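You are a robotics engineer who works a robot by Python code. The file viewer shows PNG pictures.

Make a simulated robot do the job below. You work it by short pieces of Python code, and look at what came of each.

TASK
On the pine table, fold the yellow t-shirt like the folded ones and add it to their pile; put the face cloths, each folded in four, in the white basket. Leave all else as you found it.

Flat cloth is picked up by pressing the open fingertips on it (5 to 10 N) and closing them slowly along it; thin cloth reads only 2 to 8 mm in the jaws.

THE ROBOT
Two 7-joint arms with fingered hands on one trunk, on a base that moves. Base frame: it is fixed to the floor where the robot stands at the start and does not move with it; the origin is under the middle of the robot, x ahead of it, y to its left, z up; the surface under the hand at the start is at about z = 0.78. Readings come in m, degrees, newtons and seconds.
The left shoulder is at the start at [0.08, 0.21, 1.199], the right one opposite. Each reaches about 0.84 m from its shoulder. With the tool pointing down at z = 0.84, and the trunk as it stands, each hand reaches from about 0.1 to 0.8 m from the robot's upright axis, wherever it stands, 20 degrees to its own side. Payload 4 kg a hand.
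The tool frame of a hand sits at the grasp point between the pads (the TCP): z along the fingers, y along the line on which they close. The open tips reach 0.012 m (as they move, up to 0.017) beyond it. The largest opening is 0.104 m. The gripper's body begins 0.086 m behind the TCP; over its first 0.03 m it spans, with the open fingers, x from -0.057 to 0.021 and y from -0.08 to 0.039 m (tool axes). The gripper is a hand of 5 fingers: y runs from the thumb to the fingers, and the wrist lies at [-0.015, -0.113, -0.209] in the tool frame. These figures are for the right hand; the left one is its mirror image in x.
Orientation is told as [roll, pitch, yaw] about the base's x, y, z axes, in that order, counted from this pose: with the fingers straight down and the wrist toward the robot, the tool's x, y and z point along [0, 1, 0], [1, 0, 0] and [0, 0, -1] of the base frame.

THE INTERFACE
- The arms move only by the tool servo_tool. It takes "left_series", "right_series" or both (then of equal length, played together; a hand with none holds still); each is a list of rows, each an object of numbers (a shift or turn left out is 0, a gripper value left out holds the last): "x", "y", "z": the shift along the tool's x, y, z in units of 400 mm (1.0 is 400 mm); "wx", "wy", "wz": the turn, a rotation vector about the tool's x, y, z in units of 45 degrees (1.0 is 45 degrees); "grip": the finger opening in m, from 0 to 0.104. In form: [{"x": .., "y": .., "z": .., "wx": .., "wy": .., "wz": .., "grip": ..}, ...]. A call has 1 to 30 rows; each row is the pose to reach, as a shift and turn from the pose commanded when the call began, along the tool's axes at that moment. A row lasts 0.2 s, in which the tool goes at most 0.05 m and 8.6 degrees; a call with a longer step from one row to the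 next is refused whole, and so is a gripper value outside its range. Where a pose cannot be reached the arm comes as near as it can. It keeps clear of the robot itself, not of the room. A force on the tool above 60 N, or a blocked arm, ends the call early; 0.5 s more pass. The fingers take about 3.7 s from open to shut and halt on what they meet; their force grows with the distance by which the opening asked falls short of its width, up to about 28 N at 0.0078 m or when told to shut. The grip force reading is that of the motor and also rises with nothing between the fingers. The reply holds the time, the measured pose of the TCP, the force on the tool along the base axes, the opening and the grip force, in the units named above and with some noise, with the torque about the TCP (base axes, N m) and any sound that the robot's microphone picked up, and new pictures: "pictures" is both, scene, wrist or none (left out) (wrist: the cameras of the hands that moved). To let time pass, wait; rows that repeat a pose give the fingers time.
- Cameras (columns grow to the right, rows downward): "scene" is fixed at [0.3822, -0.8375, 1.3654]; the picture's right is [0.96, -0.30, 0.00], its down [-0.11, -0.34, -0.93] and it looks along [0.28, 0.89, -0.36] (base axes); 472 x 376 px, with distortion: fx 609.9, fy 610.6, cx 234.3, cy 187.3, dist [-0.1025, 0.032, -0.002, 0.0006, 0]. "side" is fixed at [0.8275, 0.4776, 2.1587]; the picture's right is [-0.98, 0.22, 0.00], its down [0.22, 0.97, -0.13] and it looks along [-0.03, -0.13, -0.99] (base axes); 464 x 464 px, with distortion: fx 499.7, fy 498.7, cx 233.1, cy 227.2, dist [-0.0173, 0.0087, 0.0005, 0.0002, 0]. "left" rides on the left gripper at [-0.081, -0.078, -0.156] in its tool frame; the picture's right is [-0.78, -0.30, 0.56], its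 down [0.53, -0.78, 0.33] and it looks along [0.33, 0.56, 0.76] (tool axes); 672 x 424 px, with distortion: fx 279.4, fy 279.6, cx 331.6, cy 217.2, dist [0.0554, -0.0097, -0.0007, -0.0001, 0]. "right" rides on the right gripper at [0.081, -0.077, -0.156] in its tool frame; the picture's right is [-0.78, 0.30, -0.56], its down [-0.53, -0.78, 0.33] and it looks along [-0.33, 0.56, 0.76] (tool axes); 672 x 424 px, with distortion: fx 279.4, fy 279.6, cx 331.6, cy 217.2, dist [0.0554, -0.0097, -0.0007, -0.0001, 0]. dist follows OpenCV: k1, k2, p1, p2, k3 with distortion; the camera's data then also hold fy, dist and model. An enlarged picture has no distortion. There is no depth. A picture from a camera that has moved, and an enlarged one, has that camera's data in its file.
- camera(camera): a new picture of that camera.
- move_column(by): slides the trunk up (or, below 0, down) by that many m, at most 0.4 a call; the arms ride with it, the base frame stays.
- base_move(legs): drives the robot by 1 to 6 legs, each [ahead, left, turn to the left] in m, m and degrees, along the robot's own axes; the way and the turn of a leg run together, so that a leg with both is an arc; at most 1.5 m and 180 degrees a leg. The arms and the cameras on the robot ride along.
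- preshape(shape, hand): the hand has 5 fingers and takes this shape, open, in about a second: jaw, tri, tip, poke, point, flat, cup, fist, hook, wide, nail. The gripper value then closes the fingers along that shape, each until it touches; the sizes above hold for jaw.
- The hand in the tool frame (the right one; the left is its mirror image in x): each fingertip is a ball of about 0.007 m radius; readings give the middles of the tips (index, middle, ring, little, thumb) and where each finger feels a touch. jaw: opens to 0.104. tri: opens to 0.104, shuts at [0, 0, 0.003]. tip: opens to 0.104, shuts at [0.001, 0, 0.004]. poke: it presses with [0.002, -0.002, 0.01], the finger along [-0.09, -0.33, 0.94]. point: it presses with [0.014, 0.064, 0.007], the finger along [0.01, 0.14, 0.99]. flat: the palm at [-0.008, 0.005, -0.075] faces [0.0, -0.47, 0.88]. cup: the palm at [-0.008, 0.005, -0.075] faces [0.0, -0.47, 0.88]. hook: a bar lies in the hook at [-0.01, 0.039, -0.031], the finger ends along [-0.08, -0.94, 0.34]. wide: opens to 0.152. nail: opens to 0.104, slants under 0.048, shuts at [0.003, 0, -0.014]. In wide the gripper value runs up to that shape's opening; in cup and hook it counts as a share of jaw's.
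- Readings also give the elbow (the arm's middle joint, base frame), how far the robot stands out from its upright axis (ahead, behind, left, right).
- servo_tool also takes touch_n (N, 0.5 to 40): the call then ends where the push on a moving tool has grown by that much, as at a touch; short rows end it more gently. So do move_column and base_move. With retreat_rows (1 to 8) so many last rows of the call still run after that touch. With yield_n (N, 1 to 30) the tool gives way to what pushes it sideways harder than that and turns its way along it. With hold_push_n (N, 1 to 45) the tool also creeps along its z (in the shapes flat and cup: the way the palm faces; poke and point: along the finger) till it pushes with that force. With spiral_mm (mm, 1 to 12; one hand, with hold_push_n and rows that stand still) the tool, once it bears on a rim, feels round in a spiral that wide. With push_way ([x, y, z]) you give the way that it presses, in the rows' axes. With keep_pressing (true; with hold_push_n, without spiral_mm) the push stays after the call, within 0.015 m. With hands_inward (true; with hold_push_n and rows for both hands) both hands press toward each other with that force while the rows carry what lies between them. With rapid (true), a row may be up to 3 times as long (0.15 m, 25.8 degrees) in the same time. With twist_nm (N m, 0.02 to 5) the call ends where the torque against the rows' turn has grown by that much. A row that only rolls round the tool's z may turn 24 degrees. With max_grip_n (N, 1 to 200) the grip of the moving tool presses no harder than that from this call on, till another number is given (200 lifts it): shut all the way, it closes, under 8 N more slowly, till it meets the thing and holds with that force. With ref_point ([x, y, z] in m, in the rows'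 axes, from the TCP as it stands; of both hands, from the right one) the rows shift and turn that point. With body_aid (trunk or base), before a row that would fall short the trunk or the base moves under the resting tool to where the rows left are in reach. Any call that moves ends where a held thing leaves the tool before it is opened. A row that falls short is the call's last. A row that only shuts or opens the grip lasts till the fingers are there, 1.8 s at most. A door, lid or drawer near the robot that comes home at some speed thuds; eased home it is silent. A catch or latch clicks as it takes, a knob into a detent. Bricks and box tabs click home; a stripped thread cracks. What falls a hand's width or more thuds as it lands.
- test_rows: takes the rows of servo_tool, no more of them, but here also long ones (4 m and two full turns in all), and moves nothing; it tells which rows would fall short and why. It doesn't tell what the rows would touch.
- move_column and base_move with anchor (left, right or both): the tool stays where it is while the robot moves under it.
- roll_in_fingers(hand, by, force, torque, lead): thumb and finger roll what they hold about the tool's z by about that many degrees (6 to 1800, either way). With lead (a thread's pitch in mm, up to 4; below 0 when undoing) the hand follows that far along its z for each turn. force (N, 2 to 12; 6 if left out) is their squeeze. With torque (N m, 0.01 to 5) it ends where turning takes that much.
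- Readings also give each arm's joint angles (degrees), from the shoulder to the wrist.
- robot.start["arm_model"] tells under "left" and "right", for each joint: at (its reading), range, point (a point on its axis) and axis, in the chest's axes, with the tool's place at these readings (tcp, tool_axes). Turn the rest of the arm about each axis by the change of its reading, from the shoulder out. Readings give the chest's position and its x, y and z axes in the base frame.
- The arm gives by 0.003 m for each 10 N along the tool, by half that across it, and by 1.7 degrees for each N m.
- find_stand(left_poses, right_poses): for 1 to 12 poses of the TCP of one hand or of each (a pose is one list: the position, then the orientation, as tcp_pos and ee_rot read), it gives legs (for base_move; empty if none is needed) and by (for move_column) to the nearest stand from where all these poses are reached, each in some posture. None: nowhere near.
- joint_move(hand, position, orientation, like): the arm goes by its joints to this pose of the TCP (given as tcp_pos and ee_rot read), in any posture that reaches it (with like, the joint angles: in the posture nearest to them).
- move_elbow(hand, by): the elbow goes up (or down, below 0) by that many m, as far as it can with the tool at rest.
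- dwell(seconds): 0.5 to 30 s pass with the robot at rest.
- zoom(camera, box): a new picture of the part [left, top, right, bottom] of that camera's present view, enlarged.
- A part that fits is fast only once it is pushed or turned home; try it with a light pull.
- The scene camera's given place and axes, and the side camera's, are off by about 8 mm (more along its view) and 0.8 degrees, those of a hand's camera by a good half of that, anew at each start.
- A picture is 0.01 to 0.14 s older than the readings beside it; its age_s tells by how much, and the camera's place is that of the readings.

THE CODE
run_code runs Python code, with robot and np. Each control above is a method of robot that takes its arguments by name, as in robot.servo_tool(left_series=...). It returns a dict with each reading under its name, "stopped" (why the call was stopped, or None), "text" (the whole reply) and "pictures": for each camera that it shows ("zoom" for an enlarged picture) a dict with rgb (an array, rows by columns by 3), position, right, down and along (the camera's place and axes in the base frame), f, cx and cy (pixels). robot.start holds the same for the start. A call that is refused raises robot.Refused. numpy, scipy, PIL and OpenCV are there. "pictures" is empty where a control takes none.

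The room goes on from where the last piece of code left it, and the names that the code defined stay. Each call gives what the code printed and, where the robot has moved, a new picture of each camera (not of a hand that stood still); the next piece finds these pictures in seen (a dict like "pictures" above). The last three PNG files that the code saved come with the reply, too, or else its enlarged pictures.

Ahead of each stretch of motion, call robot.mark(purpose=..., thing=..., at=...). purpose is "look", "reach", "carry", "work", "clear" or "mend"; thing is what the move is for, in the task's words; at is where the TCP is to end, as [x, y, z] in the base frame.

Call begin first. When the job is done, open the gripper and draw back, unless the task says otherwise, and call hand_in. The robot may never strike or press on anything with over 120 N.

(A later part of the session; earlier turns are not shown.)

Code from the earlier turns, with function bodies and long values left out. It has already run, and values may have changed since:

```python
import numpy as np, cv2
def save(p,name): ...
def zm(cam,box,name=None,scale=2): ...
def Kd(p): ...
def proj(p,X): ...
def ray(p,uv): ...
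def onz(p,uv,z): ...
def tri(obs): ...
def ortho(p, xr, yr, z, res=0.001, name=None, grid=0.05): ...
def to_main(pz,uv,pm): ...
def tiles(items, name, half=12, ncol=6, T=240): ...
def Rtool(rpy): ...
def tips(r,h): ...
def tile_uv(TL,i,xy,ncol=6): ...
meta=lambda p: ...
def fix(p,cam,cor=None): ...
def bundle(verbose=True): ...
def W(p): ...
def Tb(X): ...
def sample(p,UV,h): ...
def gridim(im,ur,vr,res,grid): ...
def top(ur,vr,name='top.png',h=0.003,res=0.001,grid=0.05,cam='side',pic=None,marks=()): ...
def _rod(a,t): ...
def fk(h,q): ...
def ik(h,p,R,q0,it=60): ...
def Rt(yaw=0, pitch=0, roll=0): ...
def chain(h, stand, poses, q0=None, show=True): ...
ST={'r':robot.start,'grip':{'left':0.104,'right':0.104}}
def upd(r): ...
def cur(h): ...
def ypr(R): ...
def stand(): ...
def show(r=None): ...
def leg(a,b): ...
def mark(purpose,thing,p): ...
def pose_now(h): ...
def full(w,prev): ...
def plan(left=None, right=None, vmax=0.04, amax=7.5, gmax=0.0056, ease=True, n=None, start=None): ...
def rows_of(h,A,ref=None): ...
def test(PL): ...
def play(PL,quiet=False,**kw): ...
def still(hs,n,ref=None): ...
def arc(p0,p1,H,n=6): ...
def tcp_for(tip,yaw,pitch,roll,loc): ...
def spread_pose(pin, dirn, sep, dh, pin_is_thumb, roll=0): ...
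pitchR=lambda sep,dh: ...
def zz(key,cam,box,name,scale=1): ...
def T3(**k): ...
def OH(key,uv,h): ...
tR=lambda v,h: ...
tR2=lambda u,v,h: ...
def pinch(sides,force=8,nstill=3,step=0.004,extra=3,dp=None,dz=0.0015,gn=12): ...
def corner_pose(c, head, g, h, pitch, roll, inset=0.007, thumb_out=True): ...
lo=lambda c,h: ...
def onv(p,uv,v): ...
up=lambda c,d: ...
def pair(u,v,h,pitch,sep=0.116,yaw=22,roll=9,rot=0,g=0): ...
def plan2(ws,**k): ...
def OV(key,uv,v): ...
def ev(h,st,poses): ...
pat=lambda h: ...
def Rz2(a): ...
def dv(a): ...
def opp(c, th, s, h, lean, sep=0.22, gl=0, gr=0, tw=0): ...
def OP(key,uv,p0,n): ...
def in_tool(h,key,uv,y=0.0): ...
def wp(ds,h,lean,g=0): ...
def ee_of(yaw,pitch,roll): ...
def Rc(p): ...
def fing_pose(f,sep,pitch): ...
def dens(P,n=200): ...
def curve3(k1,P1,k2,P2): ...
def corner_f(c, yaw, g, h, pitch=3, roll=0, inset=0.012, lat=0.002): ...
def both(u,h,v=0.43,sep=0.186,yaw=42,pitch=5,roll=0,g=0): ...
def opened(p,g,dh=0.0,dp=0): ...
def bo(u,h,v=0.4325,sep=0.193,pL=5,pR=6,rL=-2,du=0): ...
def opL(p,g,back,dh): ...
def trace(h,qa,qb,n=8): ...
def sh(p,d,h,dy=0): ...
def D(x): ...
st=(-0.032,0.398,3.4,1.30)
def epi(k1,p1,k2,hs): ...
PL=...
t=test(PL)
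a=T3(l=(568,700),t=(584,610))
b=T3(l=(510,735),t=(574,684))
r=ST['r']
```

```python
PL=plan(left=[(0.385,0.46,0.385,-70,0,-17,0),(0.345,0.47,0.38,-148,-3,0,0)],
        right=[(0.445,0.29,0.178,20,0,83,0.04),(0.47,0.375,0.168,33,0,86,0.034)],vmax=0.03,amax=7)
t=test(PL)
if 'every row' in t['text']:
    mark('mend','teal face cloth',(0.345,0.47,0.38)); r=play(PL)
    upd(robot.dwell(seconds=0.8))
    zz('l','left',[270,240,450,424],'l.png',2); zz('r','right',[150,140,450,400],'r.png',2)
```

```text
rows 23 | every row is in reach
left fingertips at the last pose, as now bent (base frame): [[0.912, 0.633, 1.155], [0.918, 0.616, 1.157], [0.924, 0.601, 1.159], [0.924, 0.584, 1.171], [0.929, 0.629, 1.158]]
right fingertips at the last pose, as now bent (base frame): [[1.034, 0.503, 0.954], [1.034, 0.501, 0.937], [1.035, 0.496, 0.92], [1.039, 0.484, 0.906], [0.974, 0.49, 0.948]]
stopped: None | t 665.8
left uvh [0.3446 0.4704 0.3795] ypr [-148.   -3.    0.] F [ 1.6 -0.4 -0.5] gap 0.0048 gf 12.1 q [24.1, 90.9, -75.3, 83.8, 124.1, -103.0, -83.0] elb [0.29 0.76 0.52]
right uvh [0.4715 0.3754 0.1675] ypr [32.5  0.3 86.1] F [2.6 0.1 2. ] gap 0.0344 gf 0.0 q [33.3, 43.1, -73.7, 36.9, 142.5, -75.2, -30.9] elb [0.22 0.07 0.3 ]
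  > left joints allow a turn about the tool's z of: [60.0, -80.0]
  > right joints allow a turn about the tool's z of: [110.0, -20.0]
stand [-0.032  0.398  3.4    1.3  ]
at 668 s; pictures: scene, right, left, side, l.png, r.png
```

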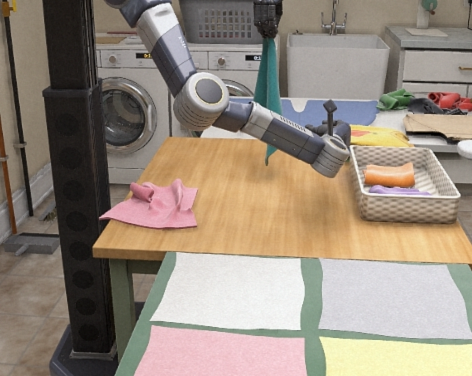

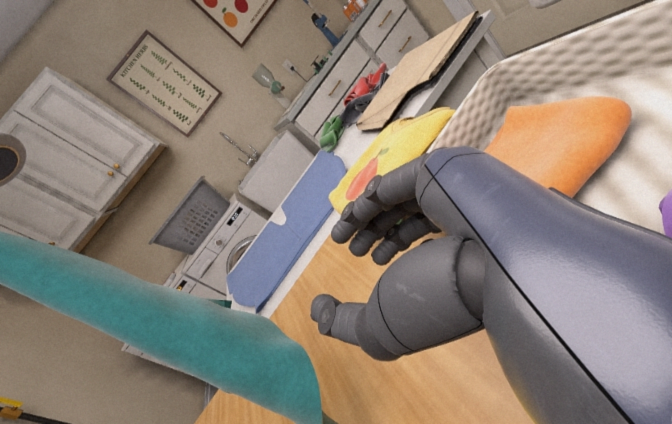

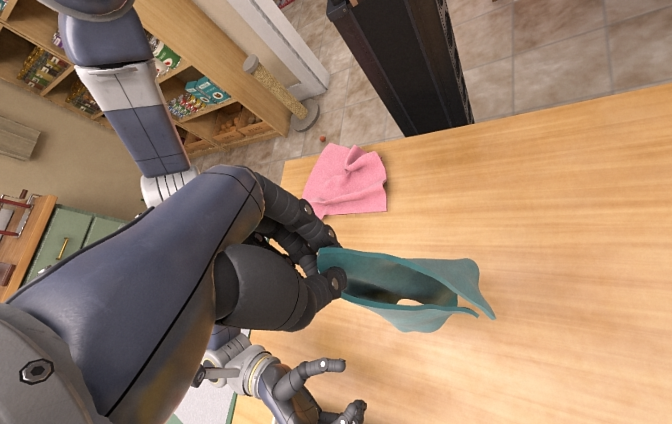

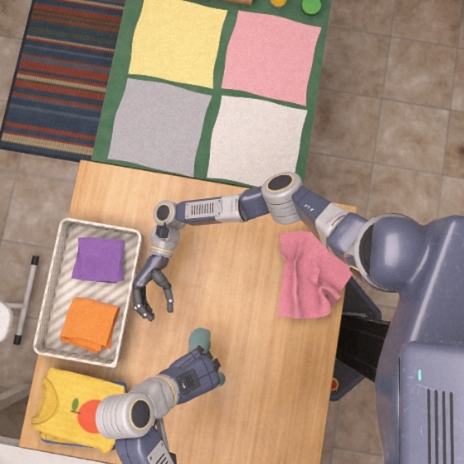

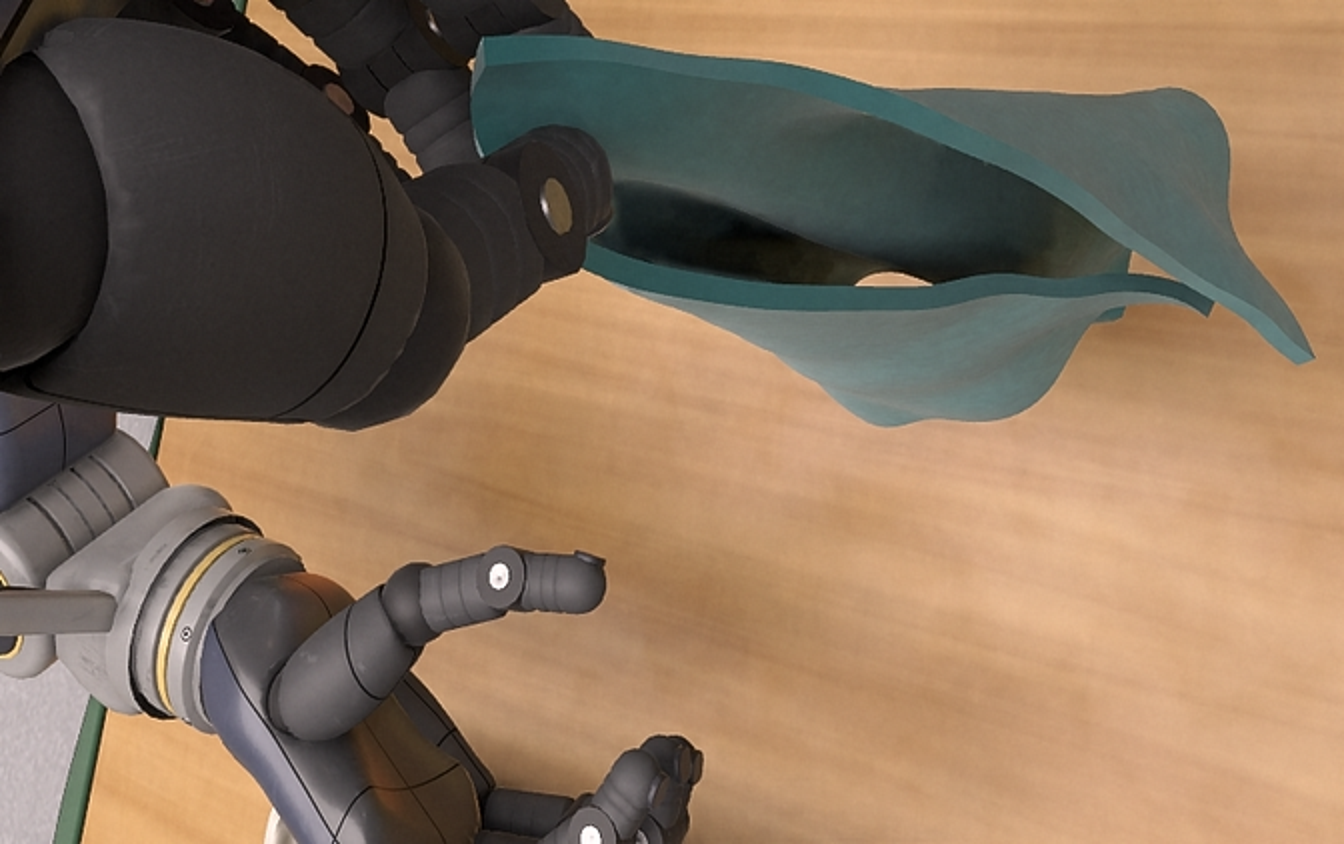

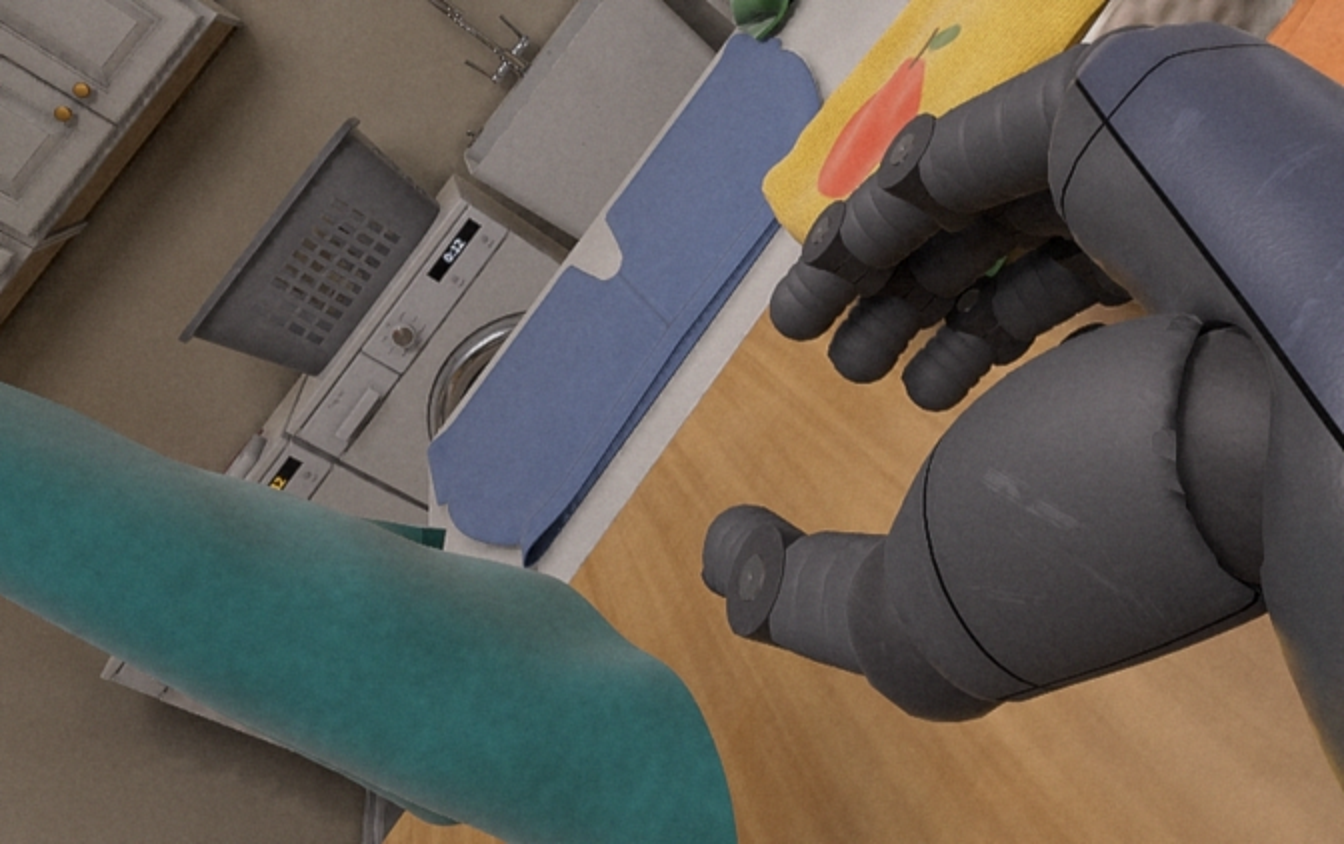

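```python
a=T3(l=(1308,360),r=(445,538)); print(a-pose_now('left')[:3]); print(OH('l',(1212,308),a[2]).round(3),OH('l',(1232,240),a[2]-0.015).round(3),OH('l',(1215,100),a[2]-0.04).round(3))
r=ST['r']
chain('left',st,[(0.345,0.47,0.38,-148,-3,0),(0.42,0.48,0.385,-70,0,0),(0.46,0.48,0.385,-20,0,0),(0.48,0.48,0.385,10,0,0),(0.48,0.48,0.385,30,0,0),(0.48,0.48,0.385,30,10,0),(0.48,0.48,0.385,45,10,0)],q0=np.array(r['left_joint angles']))
chain('right',st,[(0.47,0.375,0.168,33,0,86),(0.43,0.38,0.165,-10,0,80),(0.44,0.43,0.165,-30,0,80),(0.44,0.43,0.165,-45,0,80),(0.44,0.43,0.165,-60,0,80),(0.44,0.43,0.165,-60,0,55),(0.44,0.43,0.165,-75,0,70)],q0=np.array(r['right_joint angles']));
```

```text
[0.3555 0.549  0.1597] [np.float64(0.0009), np.float64(0.0009)]
[ 0.01077343  0.07864568 -0.21966475]
[0.347 0.529 0.16 ] [0.329 0.532 0.145] [0.289 0.525 0.12 ]
left (0.345, 0.47, 0.38, -148, -3, 0) err 0.000 margin 13 [  23.   92.  -77.   82.  125. -102.  -84.] elb [0.29 0.76 0.53] wr [0.44 0.51 0.59]
left (0.42, 0.48, 0.385, -70, 0, 0) err 0.000 margin 38 [ 38.  83. -68.  96.  96. -77. -17.] elb [0.24 0.82 0.48] wr [0.4  0.59 0.59]
left (0.46, 0.48, 0.385, -20, 0, 0) err 0.000 margin 34 [ 33.  90. -74. 103.  67. -79.  45.] elb [0.26 0.81 0.52] wr [0.36 0.53 0.59]
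left (0.48, 0.48, 0.385, 10, 0, 0) err 0.000 margin 25 [ 24.  98. -82.  97.  63. -90.  79.] elb [0.29 0.76 0.56] wr [0.37 0.48 0.59]
left (0.48, 0.48, 0.385, 30, 0, 0) err 0.000 margin 17 [ 16. 104. -88.  91.  68. -98.  99.] elb [0.3  0.73 0.59] wr [0.37 0.44 0.59]
left (0.48, 0.48, 0.385, 30, 10, 0) err 0.000 margin 14 [  14.  104.  -92.   97.   59. -101.  106.] elb [0.3  0.72 0.6 ] wr [0.34 0.42 0.57]
left (0.48, 0.48, 0.385, 45, 10, 0) err 0.000 margin 9 [   6.  108.  -99.   88.   68. -106.  117.] elb [0.31 0.68 0.62] wr [0.36 0.39 0.57]
right (0.47, 0.375, 0.168, 33, 0, 86) err 0.000 margin 29 [ 21.  35. -28.  35. 105. -86. -25.] elb [0.2  0.14 0.26] wr [0.49 0.14 0.17]
right (0.43, 0.38, 0.165, -10, 0, 80) err 0.000 margin 54 [ 37. -12. -26.  89.  85. -48. -15.] elb [-0.01  0.23  0.23] wr [0.28 0.19 0.19]
right (0.44, 0.43, 0.165, -30, 0, 80) err 0.000 margin 40 [ 49. -26. -48.  90.  96. -19. -36.] elb [-0.05  0.29  0.26] wr [0.24 0.31 0.19]
right (0.44, 0.43, 0.165, -45, 0, 80) err 0.000 margin 19 [ 68. -47. -49.  88. 114. -24. -73.] elb [-0.05  0.39  0.32] wr [0.21 0.36 0.19]
right (0.44, 0.43, 0.165, -60, 0, 80) err 0.000 margin 5 [  80.  -61.  -44.   81.  130.  -36. -102.] elb [-0.02  0.45  0.39] wr [0.2  0.42 0.19]
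right (0.44, 0.43, 0.165, -60, 0, 55) err 0.086 margin 0 [  83.  -66.  -49.   93.  138.  -13. -137.] elb [-0.    0.46  0.41] wr [0.24 0.39 0.25]
right (0.44, 0.43, 0.165, -75, 0, 70) err 0.050 margin 0 [  86.  -66.  -45.   77.  154.  -40. -136.] elb [0.01 0.47 0.41] wr [0.22 0.46 0.2 ]
at 668 s; pictures: none, as the robot has not moved
```

```python
PL=plan(left=[(0.41,0.48,0.385,-65,-2,0,0),(0.47,0.475,0.385,25,0,0,0)],
        right=[(0.44,0.33,0.17,5,0,83,0.034),(0.415,0.325,0.172,-27,0,80,0.034)],vmax=0.03,amax=7)
t=test(PL)
if 'every row' in t['text']:
    mark('mend','teal face cloth',(0.47,0.475,0.385)); r=play(PL)
    upd(robot.dwell(seconds=0.8))
    zz('l','left',[300,210,520,380],'l.png',2); zz('r','right',[150,140,450,400],'r.png',2)
```

```text
rows 27 | every row is in reach
left fingertips at the last pose, as now bent (base frame): [[1.053, 0.578, 1.161], [1.048, 0.596, 1.163], [1.045, 0.612, 1.165], [1.047, 0.628, 1.177], [1.038, 0.582, 1.163]]
right fingertips at the last pose, as now bent (base frame): [[0.953, 0.452, 0.958], [0.951, 0.45, 0.941], [0.946, 0.445, 0.925], [0.937, 0.434, 0.912], [0.92, 0.488, 0.952]]
stopped: None | t 674.4
left uvh [0.4701 0.4748 0.3855] ypr [25.1  0.1  0. ] F [ 0.5  0.6 -0.6] gap 0.0048 gf 12.8 q [18.2, 108.4, -90.8, 95.5, 71.5, -93.3, 98.5] elb [0.29 0.73 0.61]
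right uvh [0.4148 0.3248 0.1726] ypr [-26.4  -0.   79.7] F [1.2 2.6 1.4] gap 0.0342 gf 0.1 q [72.3, -33.8, -33.0, 98.4, 73.5, -59.3, -24.6] elb [-0.02  0.36  0.28]
  > left joints allow a turn about the tool's z of: [180.0, -70.0]
  > right joints allow a turn about the tool's z of: [90.0, -160.0]
stand [-0.032  0.398  3.4    1.3  ]
at 676 s; pictures: scene, right, left, side, l.png, r.png
```

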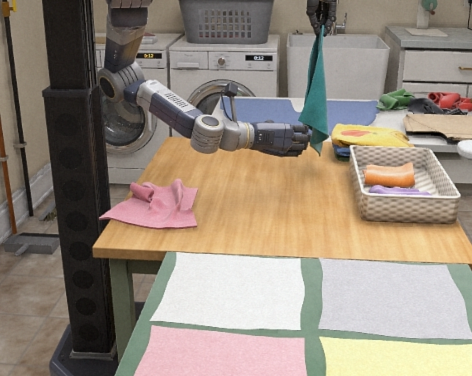

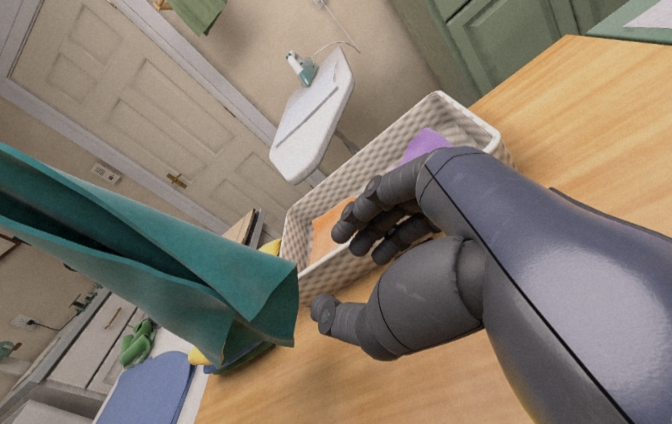

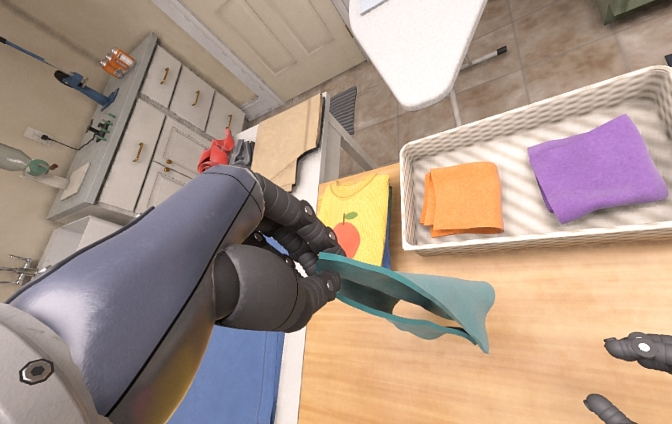

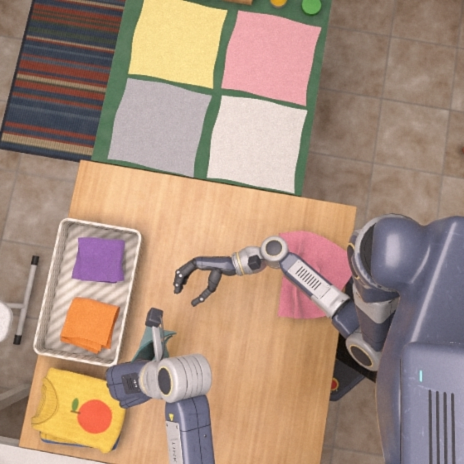

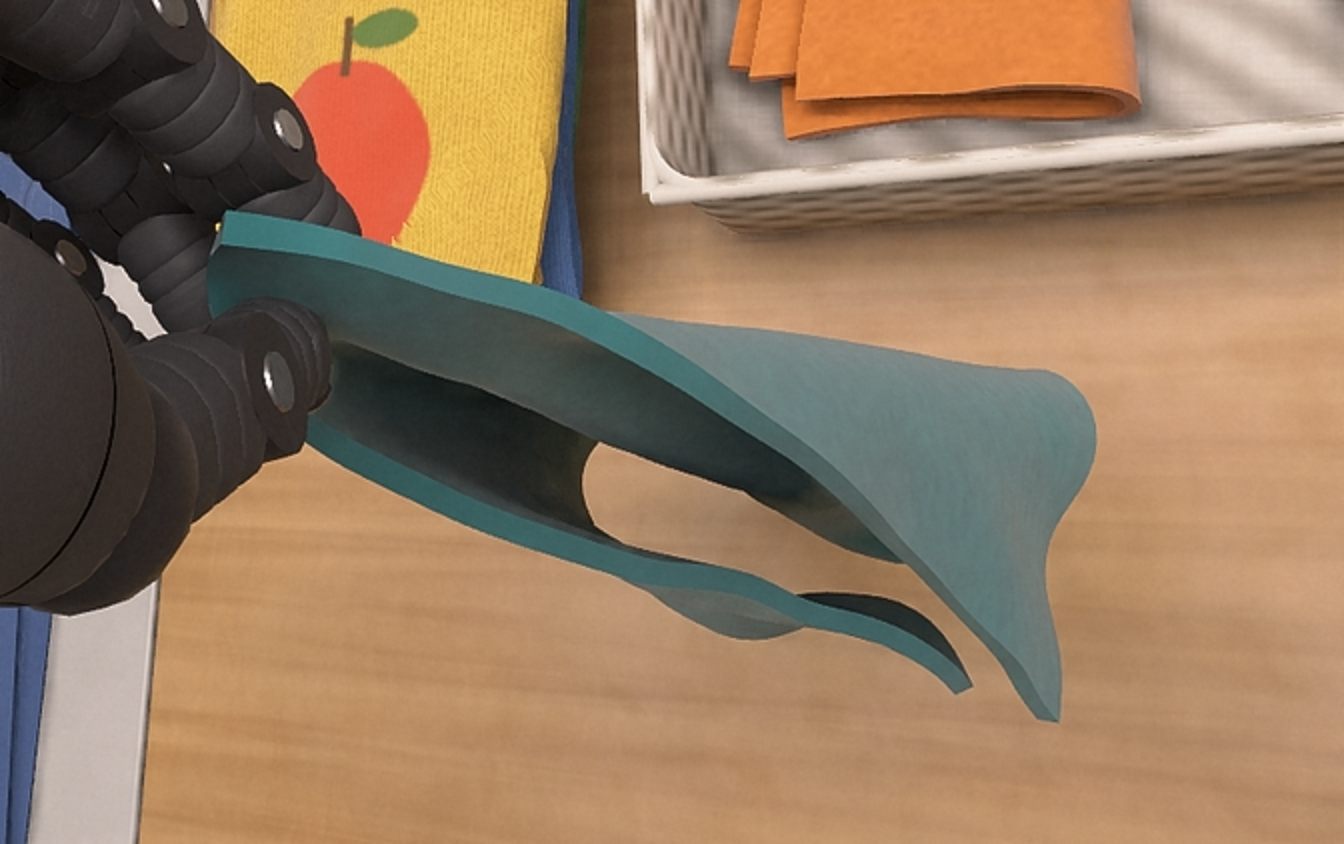

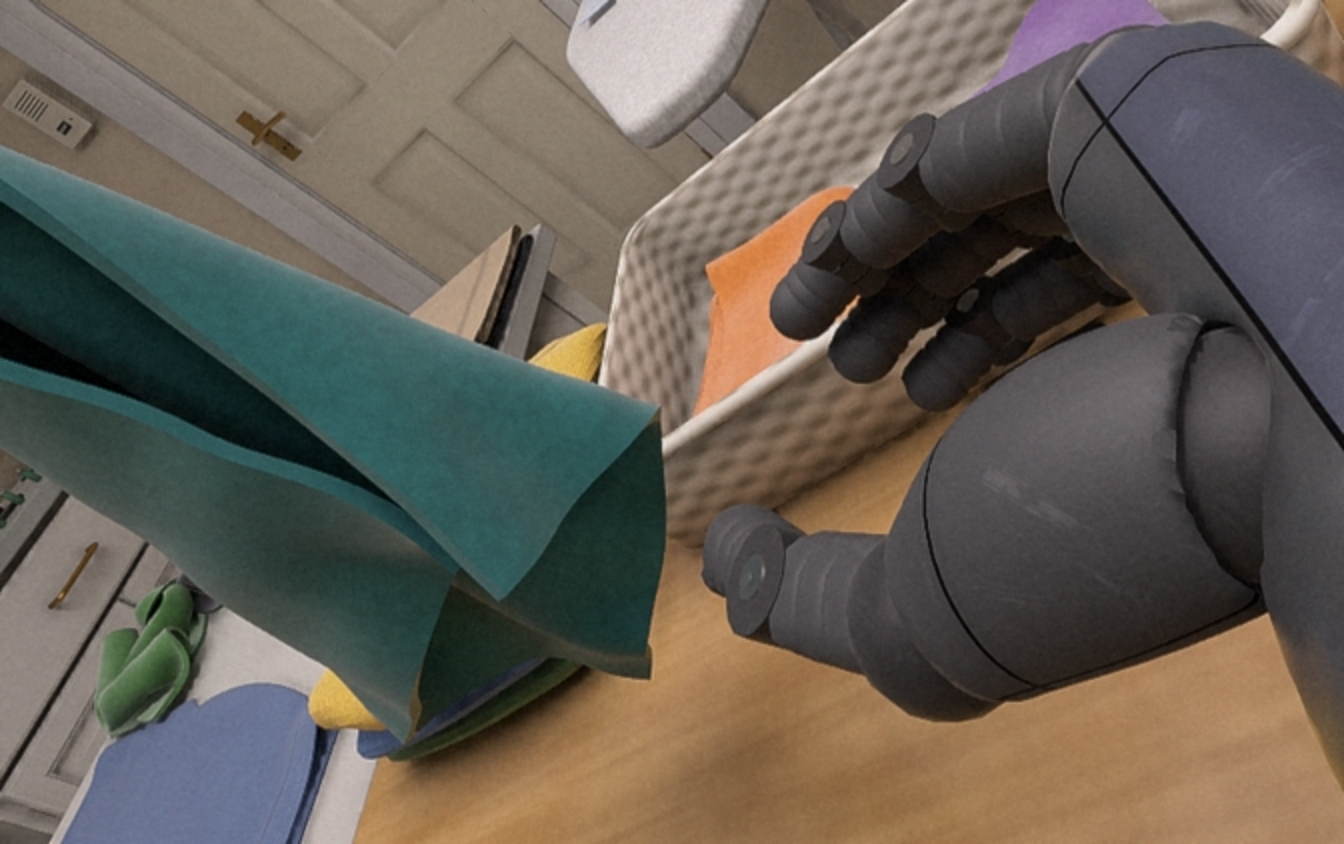

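```python
a=T3(l=(1050,720),r=(497,598)); b=T3(l=(963,688),r=(456,570))
T3(l=(1047,560),r=(575,505)); T3(l=(1095,420),r=(655,410)); T3(l=(985,640),r=(420,520)); T3(l=(900,555),r=(330,450))
```

```text
[0.4204 0.417  0.1723] [np.float64(0.0004), np.float64(0.0004)]
[0.4279 0.4302 0.1788] [np.float64(0.0028), np.float64(0.0028)]
[0.4536 0.415  0.1571] [np.float64(0.0004), np.float64(0.0004)]
[0.4868 0.4014 0.1447] [np.float64(0.0015), np.float64(0.0015)]
[0.4353 0.4247 0.1928] [np.float64(0.0005), np.float64(0.0005)]
[0.4499 0.4355 0.2154] [np.float64(0.0011), np.float64(0.0011)]
at 676 s; pictures: none, as the robot has not moved
```

```python
def from_thumb(P,yaw,pitch,roll,g):
    R=Rt(yaw,pitch,roll); p=np.array(P)+R[:,1]*(g/2+0.008)-R[:,2]*0.003
    return (p[0],p[1],p[2],yaw,pitch,roll,g)
print(Tb(tips(ST['r'],'right')).round(4), from_thumb(Tb(tips(ST['r'],'right'))[4],-26.4,0,79.7,0.034))
PL=plan(right=[from_thumb((0.395,0.39,0.175),-32,0,80,0.026),from_thumb((0.400,0.4225,0.175),-36,0,80,0.022)],vmax=0.025)
t=test(PL)
if 'every row' in t['text']:
    mark('mend','teal face cloth',(0.45,0.415,0.177)); r=play(PL)
    print(Tb(tips(r,'right')).round(4))
    zz('l','left',[440,300,530,380],'l.png',1); zz('r','right',[262,215,402,345],'r.png',1)
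```

```text
[[0.4388 0.3193 0.1776]
 [0.438  0.316  0.1612]
 [0.4343 0.3094 0.1449]
 [0.4302 0.2953 0.1322]
 [0.3939 0.3387 0.1719]] (np.float64(0.414940817844118), np.float64(0.3249591607776727), np.float64(0.17246585105318332), -26.4, 0, 79.7, 0.034)
rows 6 | every row is in reach
right fingertips at the last pose, as now bent (base frame): [[0.982, 0.527, 0.961], [0.979, 0.526, 0.944], [0.974, 0.521, 0.928], [0.963, 0.512, 0.915], [0.955, 0.568, 0.955]]
stopped: None | t 678.6
left uvh [0.47   0.4751 0.3853] ypr [25. -0.  0.] F [ 0.6 -0.3 -0.6] gap 0.0048 gf 11.9 q [18.2, 108.3, -90.8, 95.6, 71.4, -93.2, 98.5] elb [0.29 0.73 0.61]
right uvh [0.4142 0.4093 0.1756] ypr [-36.2  -0.   80. ] F [-0.4  0.3  0.9] gap 0.0213 gf 0.1 q [73.9, -52.5, -38.1, 96.3, 80.0, -44.6, -46.9] elb [-0.04  0.42  0.35]
  > right joints allow a turn about the tool's z of: [120.0, -110.0]
stand [-0.032  0.398  3.4    1.3  ]
[[0.4269 0.4047 0.1807]
 [0.4287 0.3993 0.1641]
 [0.4267 0.3942 0.1484]
 [0.4197 0.382  0.135 ]
 [0.4081 0.4148 0.1774]]
at 679 s; pictures: scene, right, side, l.png, r.png
```

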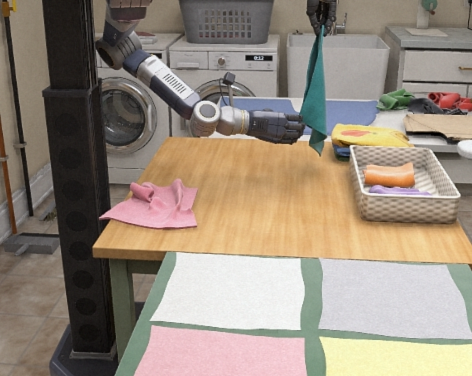

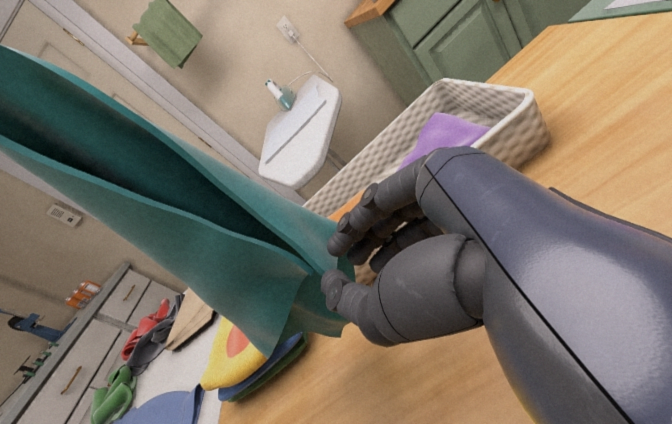

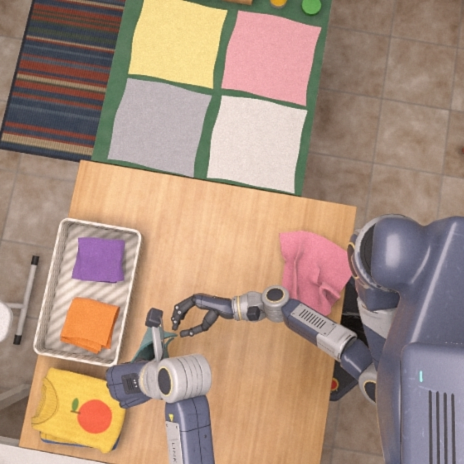

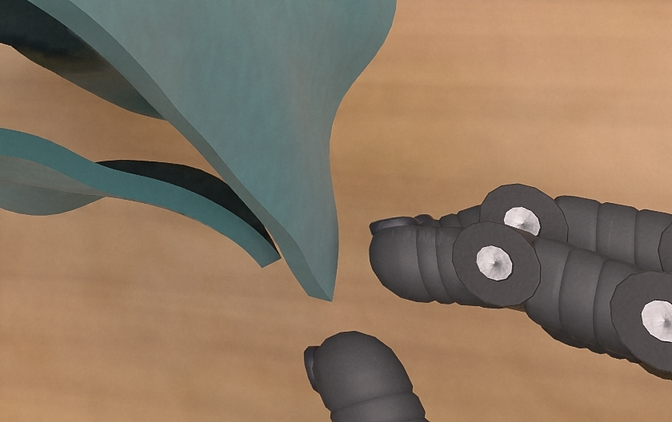

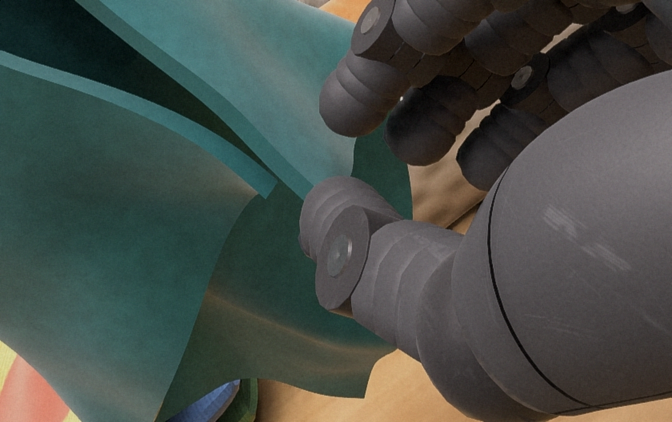

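```python
print(ST['r']['right_fingertips'],ST['r']['right_finger_gap'])
rr=robot.camera(camera='right'); print({k:v for k,v in rr.items() if k not in('pictures','text')}.keys()); print(rr['text'][:600])
b=T3(l=(270,263),r=(268,192))
zz('l','left',[440,300,530,380],'l.png',1); zz('r','right',[262,215,402,345],'r.png',1); zz('t','side',[150,300,210,360],'t.png',1)
```

```text
[[0.0057, 0.013, 0.0028], [-0.0112, 0.0176, 0.0025], [-0.0276, 0.019, 0.0], [-0.0432, 0.0206, -0.0114], [0.0019, -0.0081, 0.0005]] 0.0213
dict_keys(['stopped', 'taken'])
taken
[0.4254 0.4291 0.1788] [np.float64(0.0002), np.float64(0.0002)]
at 679 s; pictures: l.png, r.png, t.png
```

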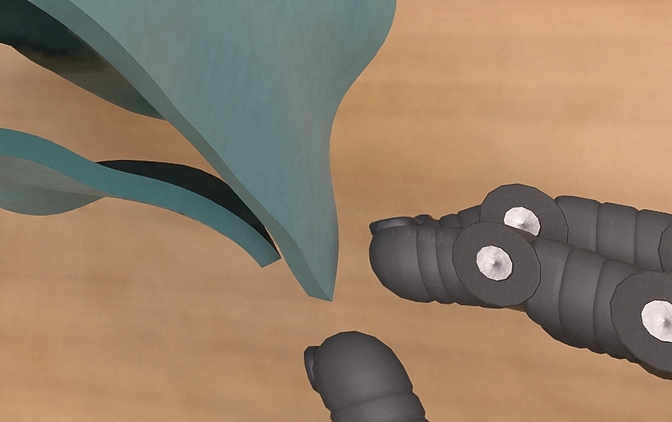

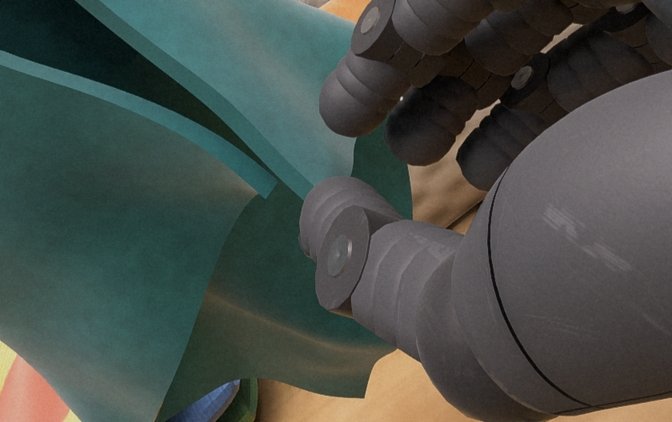

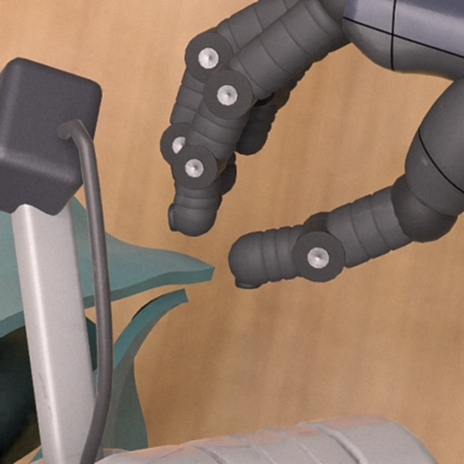

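```python
p=pose_now('right')
PL=plan(right=[(p[0]+0.003,p[1],0.176,None,None,None,0.034)],n=3,ease=False)
mark('mend','teal face cloth',(0.455,0.402,0.177)); r=play(PL,quiet=True)
th=Tb(tips(r,'right')); print(th.round(4),r['right_finger_gap'])
d0=np.array([0.4175,0.4235,0.1765])-th[4]; p=pose_now('right'); print(d0)
A=p.copy(); A[:3]+=d0; B=A.copy(); B[:3]+=(0.018,-0.007,0)
if np.linalg.norm(d0)<0.03:
    r=play(plan(right=[tuple(A),tuple(B)],vmax=0.008))
    print(Tb(tips(r,'right')).round(4))
zz('l','left',[440,290,530,370],'l.png',1); zz('r','right',[252,215,412,365],'r.png',1); zz('t','side',[150,300,210,360],'t.png',1)
```

```text
[[0.4401 0.3997 0.1819]
 [0.4374 0.3977 0.1649]
 [0.434  0.3918 0.1492]
 [0.4271 0.3786 0.1371]
 [0.3994 0.426  0.1753]] 0.0314
[ 0.0181279  -0.00252562  0.00115366]
stopped: None | t 681.7
left uvh [0.4699 0.475  0.3854] ypr [25.   0.1  0. ] F [ 0.5 -0.3 -0.5] gap 0.0048 gf 12.5 q [18.2, 108.3, -90.8, 95.7, 71.4, -93.2, 98.5] elb [0.29 0.73 0.61]
right uvh [0.453  0.3996 0.1779] ypr [-36.1   0.   80. ] F [1.9 0.1 1.2] gap 0.0314 gf 0.0 q [79.7, -47.6, -45.5, 93.5, 74.8, -41.9, -40.3] elb [-0.01  0.41  0.33]
  > right joints allow a turn about the tool's z of: [100.0, -80.0]
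stand [-0.032  0.398  3.4    1.3  ]
[[0.4759 0.3893 0.183 ]
 [0.4732 0.3873 0.166 ]
 [0.4698 0.3814 0.1503]
 [0.4629 0.3682 0.1382]
 [0.4352 0.4156 0.1764]]
at 682 s; pictures: scene, right, side, l.png, r.png, t.png
```

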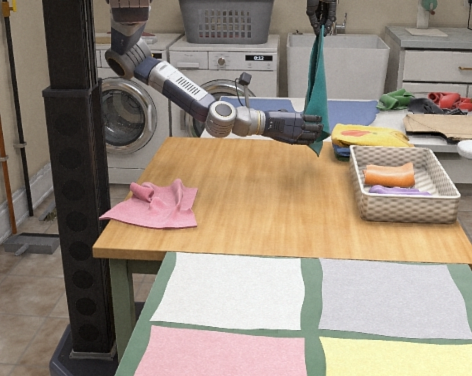

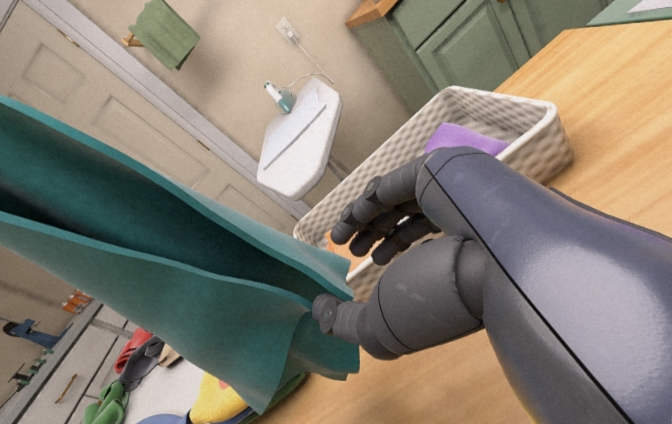

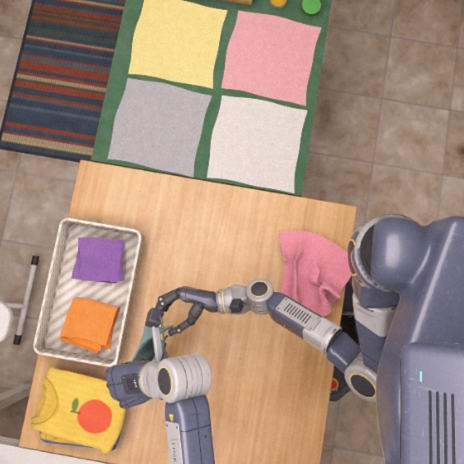

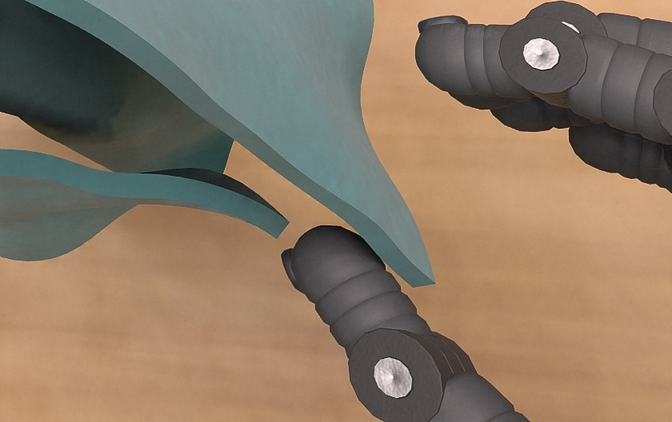

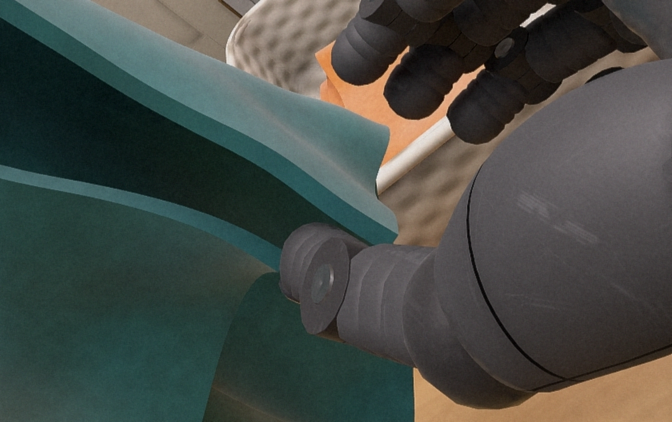

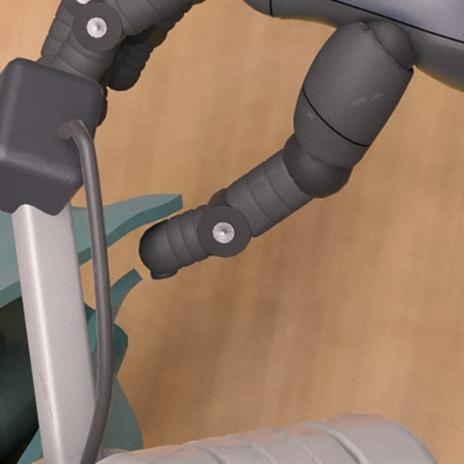

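```python
p=pose_now('right'); A=p.copy(); A[:3]+=(0.005,0.003,0); A[6]=0.024; B=A.copy(); B[:3]+=(0.0,0.004,0); B[6]=0.0
PL=plan(right=[tuple(A),tuple(B)],ease=False); PL['right']=np.vstack([PL['right'],PL['right'][-1:],PL['right'][-1:]])
r=play(PL,max_grip_n=12)
print(r['right_fingertips'])
zz('l','left',[440,280,540,370],'l.png',1); zz('r','right',[252,215,412,365],'r.png',1)
```

```text
stopped: None | t 684.4
left uvh [0.4699 0.475  0.3854] ypr [25. -0.  0.] F [ 0.6 -0.3 -0.6] gap 0.0048 gf 11.8 q [18.2, 108.3, -90.8, 95.7, 71.4, -93.2, 98.5] elb [0.29 0.73 0.61]
right uvh [0.4583 0.4067 0.1771] ypr [-36.1   0.   80. ] F [1.9 0.3 0.9] gap 0.0061 gf 11.1 q [80.6, -47.8, -47.1, 92.3, 74.9, -40.8, -41.3] elb [-0.01  0.41  0.33]
  > left_mean force: [0.39, -0.47, -0.52]
  > right_mean force: [1.56, -1.05, 0.93]
  > right joints allow a turn about the tool's z of: [90.0, -80.0]
stand [-0.032  0.398  3.4    1.3  ]
[[0.006, 0.0106, 0.0047], [-0.0108, 0.0078, 0.0033], [-0.0279, 0.006, -0.0008], [-0.0434, 0.0078, -0.012], [0.001, -0.0051, 0.0011]]
at 685 s; pictures: scene, right, side, l.png, r.png
```

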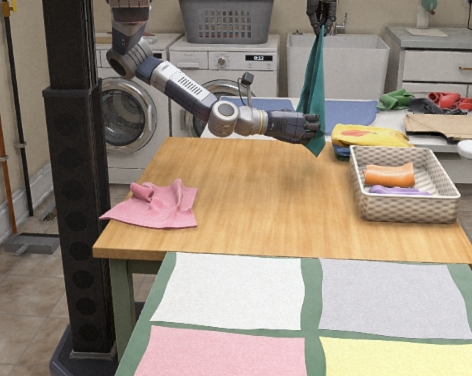

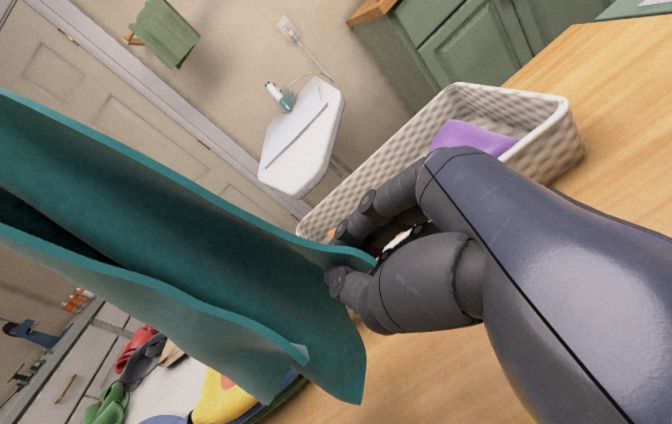

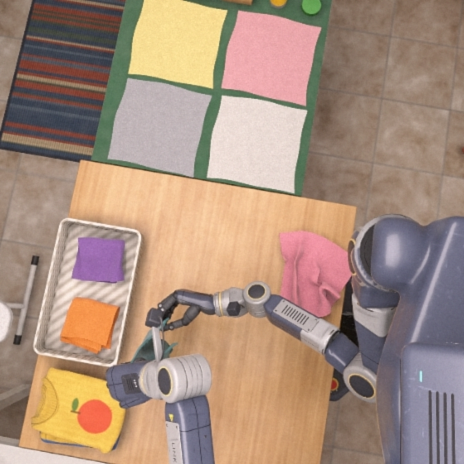

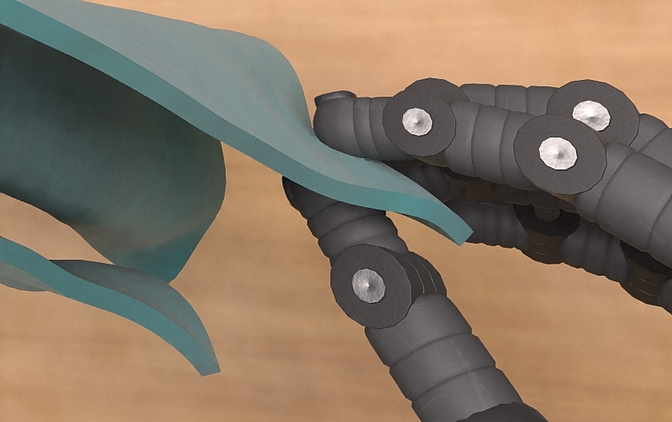

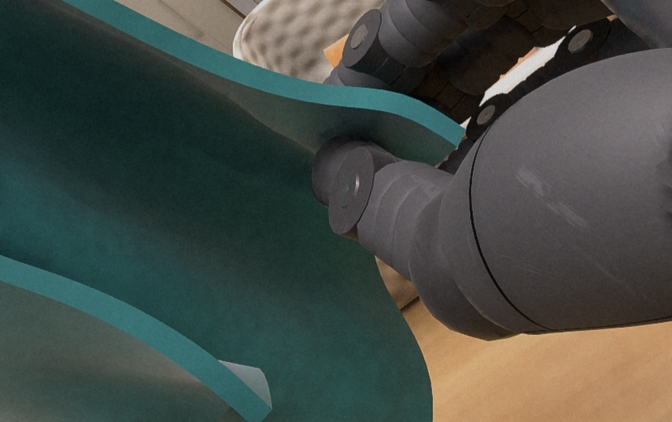

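```python
ws=[((0.45,0.495,0.365,15,0,-3,0),(0.435,0.365,0.21,-20,0,68,0)),
    ((0.405,0.52,0.32,-10,2,-8,0),(0.395,0.335,0.255,6,2,40,0)),
    ((0.355,0.532,0.28,-35,5,-10,0),(0.355,0.328,0.28,35,5,10,0))]
PL=plan2(ws,vmax=0.025,amax=5.5)
print(np.linalg.norm(PL['left'][:,:3]-PL['right'][:,:3],axis=1).round(3))
chain('right',st,[tuple(x[:6].round(3)) for x in PL['right'][::3]],q0=np.array(ST['r']['right_joint angles']))
t=test(PL)
if 'every row' in t['text']:
    mark('work','teal face cloth',(0.355,0.43,0.28)); r=play(PL)
    zz('s','scene',[235,60,330,185],'s.png',1)
```

```text
[0.216 0.21  0.207 0.204 0.201 0.198 0.197 0.196 0.196 0.196 0.196 0.196
 0.197 0.198 0.199 0.201 0.202 0.203 0.204 0.204]
right (np.float64(0.455), np.float64(0.4), np.float64(0.182), np.float64(-33.881), np.float64(0.0), np.float64(78.534)) err 0.000 margin 42 [ 45. -24. -46.  95.  83. -14. -20.] elb [-0.05  0.27  0.25] wr [0.24 0.29 0.21]
right (np.float64(0.437), np.float64(0.367), np.float64(0.208), np.float64(-21.116), np.float64(0.0), np.float64(68.965)) err 0.000 margin 40 [ 39. -19. -33. 107.  51. -39.  12.] elb [-0.04  0.25  0.24] wr [0.26 0.22 0.27]
right (np.float64(0.419), np.float64(0.35), np.float64(0.23), np.float64(-9.763), np.float64(0.445), np.float64(57.747)) err 0.000 margin 32 [ 34. -10. -26. 115.  43. -60.  17.] elb [-0.01  0.22  0.23] wr [0.28 0.19 0.33]
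right (np.float64(0.403), np.float64(0.338), np.float64(0.248), np.float64(0.829), np.float64(1.497), np.float64(45.677)) err 0.000 margin 28 [ 31.  -1. -24. 119.  40. -76.  16.] elb [0.03 0.2  0.22] wr [0.29 0.18 0.38]
right (np.float64(0.387), np.float64(0.333), np.float64(0.262), np.float64(11.883), np.float64(2.538), np.float64(33.815)) err 0.000 margin 25 [ 36.   8. -33. 122.  38. -88.  13.] elb [0.07 0.17 0.22] wr [0.3  0.18 0.42]
right (np.float64(0.371), np.float64(0.329), np.float64(0.272), np.float64(23.236), np.float64(3.686), np.float64(22.024)) err 0.000 margin 22 [ 55.  20. -59. 125.  42. -90.  13.] elb [0.1  0.11 0.23] wr [0.29 0.19 0.45]
right (np.float64(0.357), np.float64(0.328), np.float64(0.279), np.float64(33.638), np.float64(4.842), np.float64(11.382)) err 0.000 margin 19 [ 65.  47. -83. 128.  51. -77.  23.] elb [ 0.14 -0.01  0.31] wr [0.28 0.21 0.47]
rows 20 | every row is in reach
left fingertips at the last pose, as now bent (base frame): [[0.956, 0.669, 1.058], [0.972, 0.678, 1.056], [0.983, 0.691, 1.055], [0.999, 0.699, 1.065], [0.958, 0.685, 1.058]]
right fingertips at the last pose, as now bent (base frame): [[0.887, 0.502, 1.058], [0.889, 0.485, 1.056], [0.89, 0.467, 1.055], [0.895, 0.451, 1.065], [0.874, 0.493, 1.058]]
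stopped: None | t 689.0
left uvh [0.355  0.5322 0.2794] ypr [-35.2   4.8 -10. ] F [0.5 1.  0.1] gap 0.0046 gf 11.8 q [66.4, 92.6, -103.7, 123.4, 76.0, -34.8, 27.0] elb [0.12 0.9  0.54]
right uvh [0.3541 0.3279 0.2798] ypr [34.7  5.2 10. ] F [2.6 0.2 2.9] gap 0.0056 gf 12.2 q [62.0, 37.6, -76.7, 129.3, 46.5, -84.4, 16.9] elb [0.13 0.03 0.28]
  > left joints allow a turn about the tool's z of: [0.0, -130.0]
  > right joints allow a turn about the tool's z of: [50.0, -210.0]
stand [-0.032  0.398  3.4    1.3  ]
at 689 s; pictures: scene, right, left, side, s.png
```

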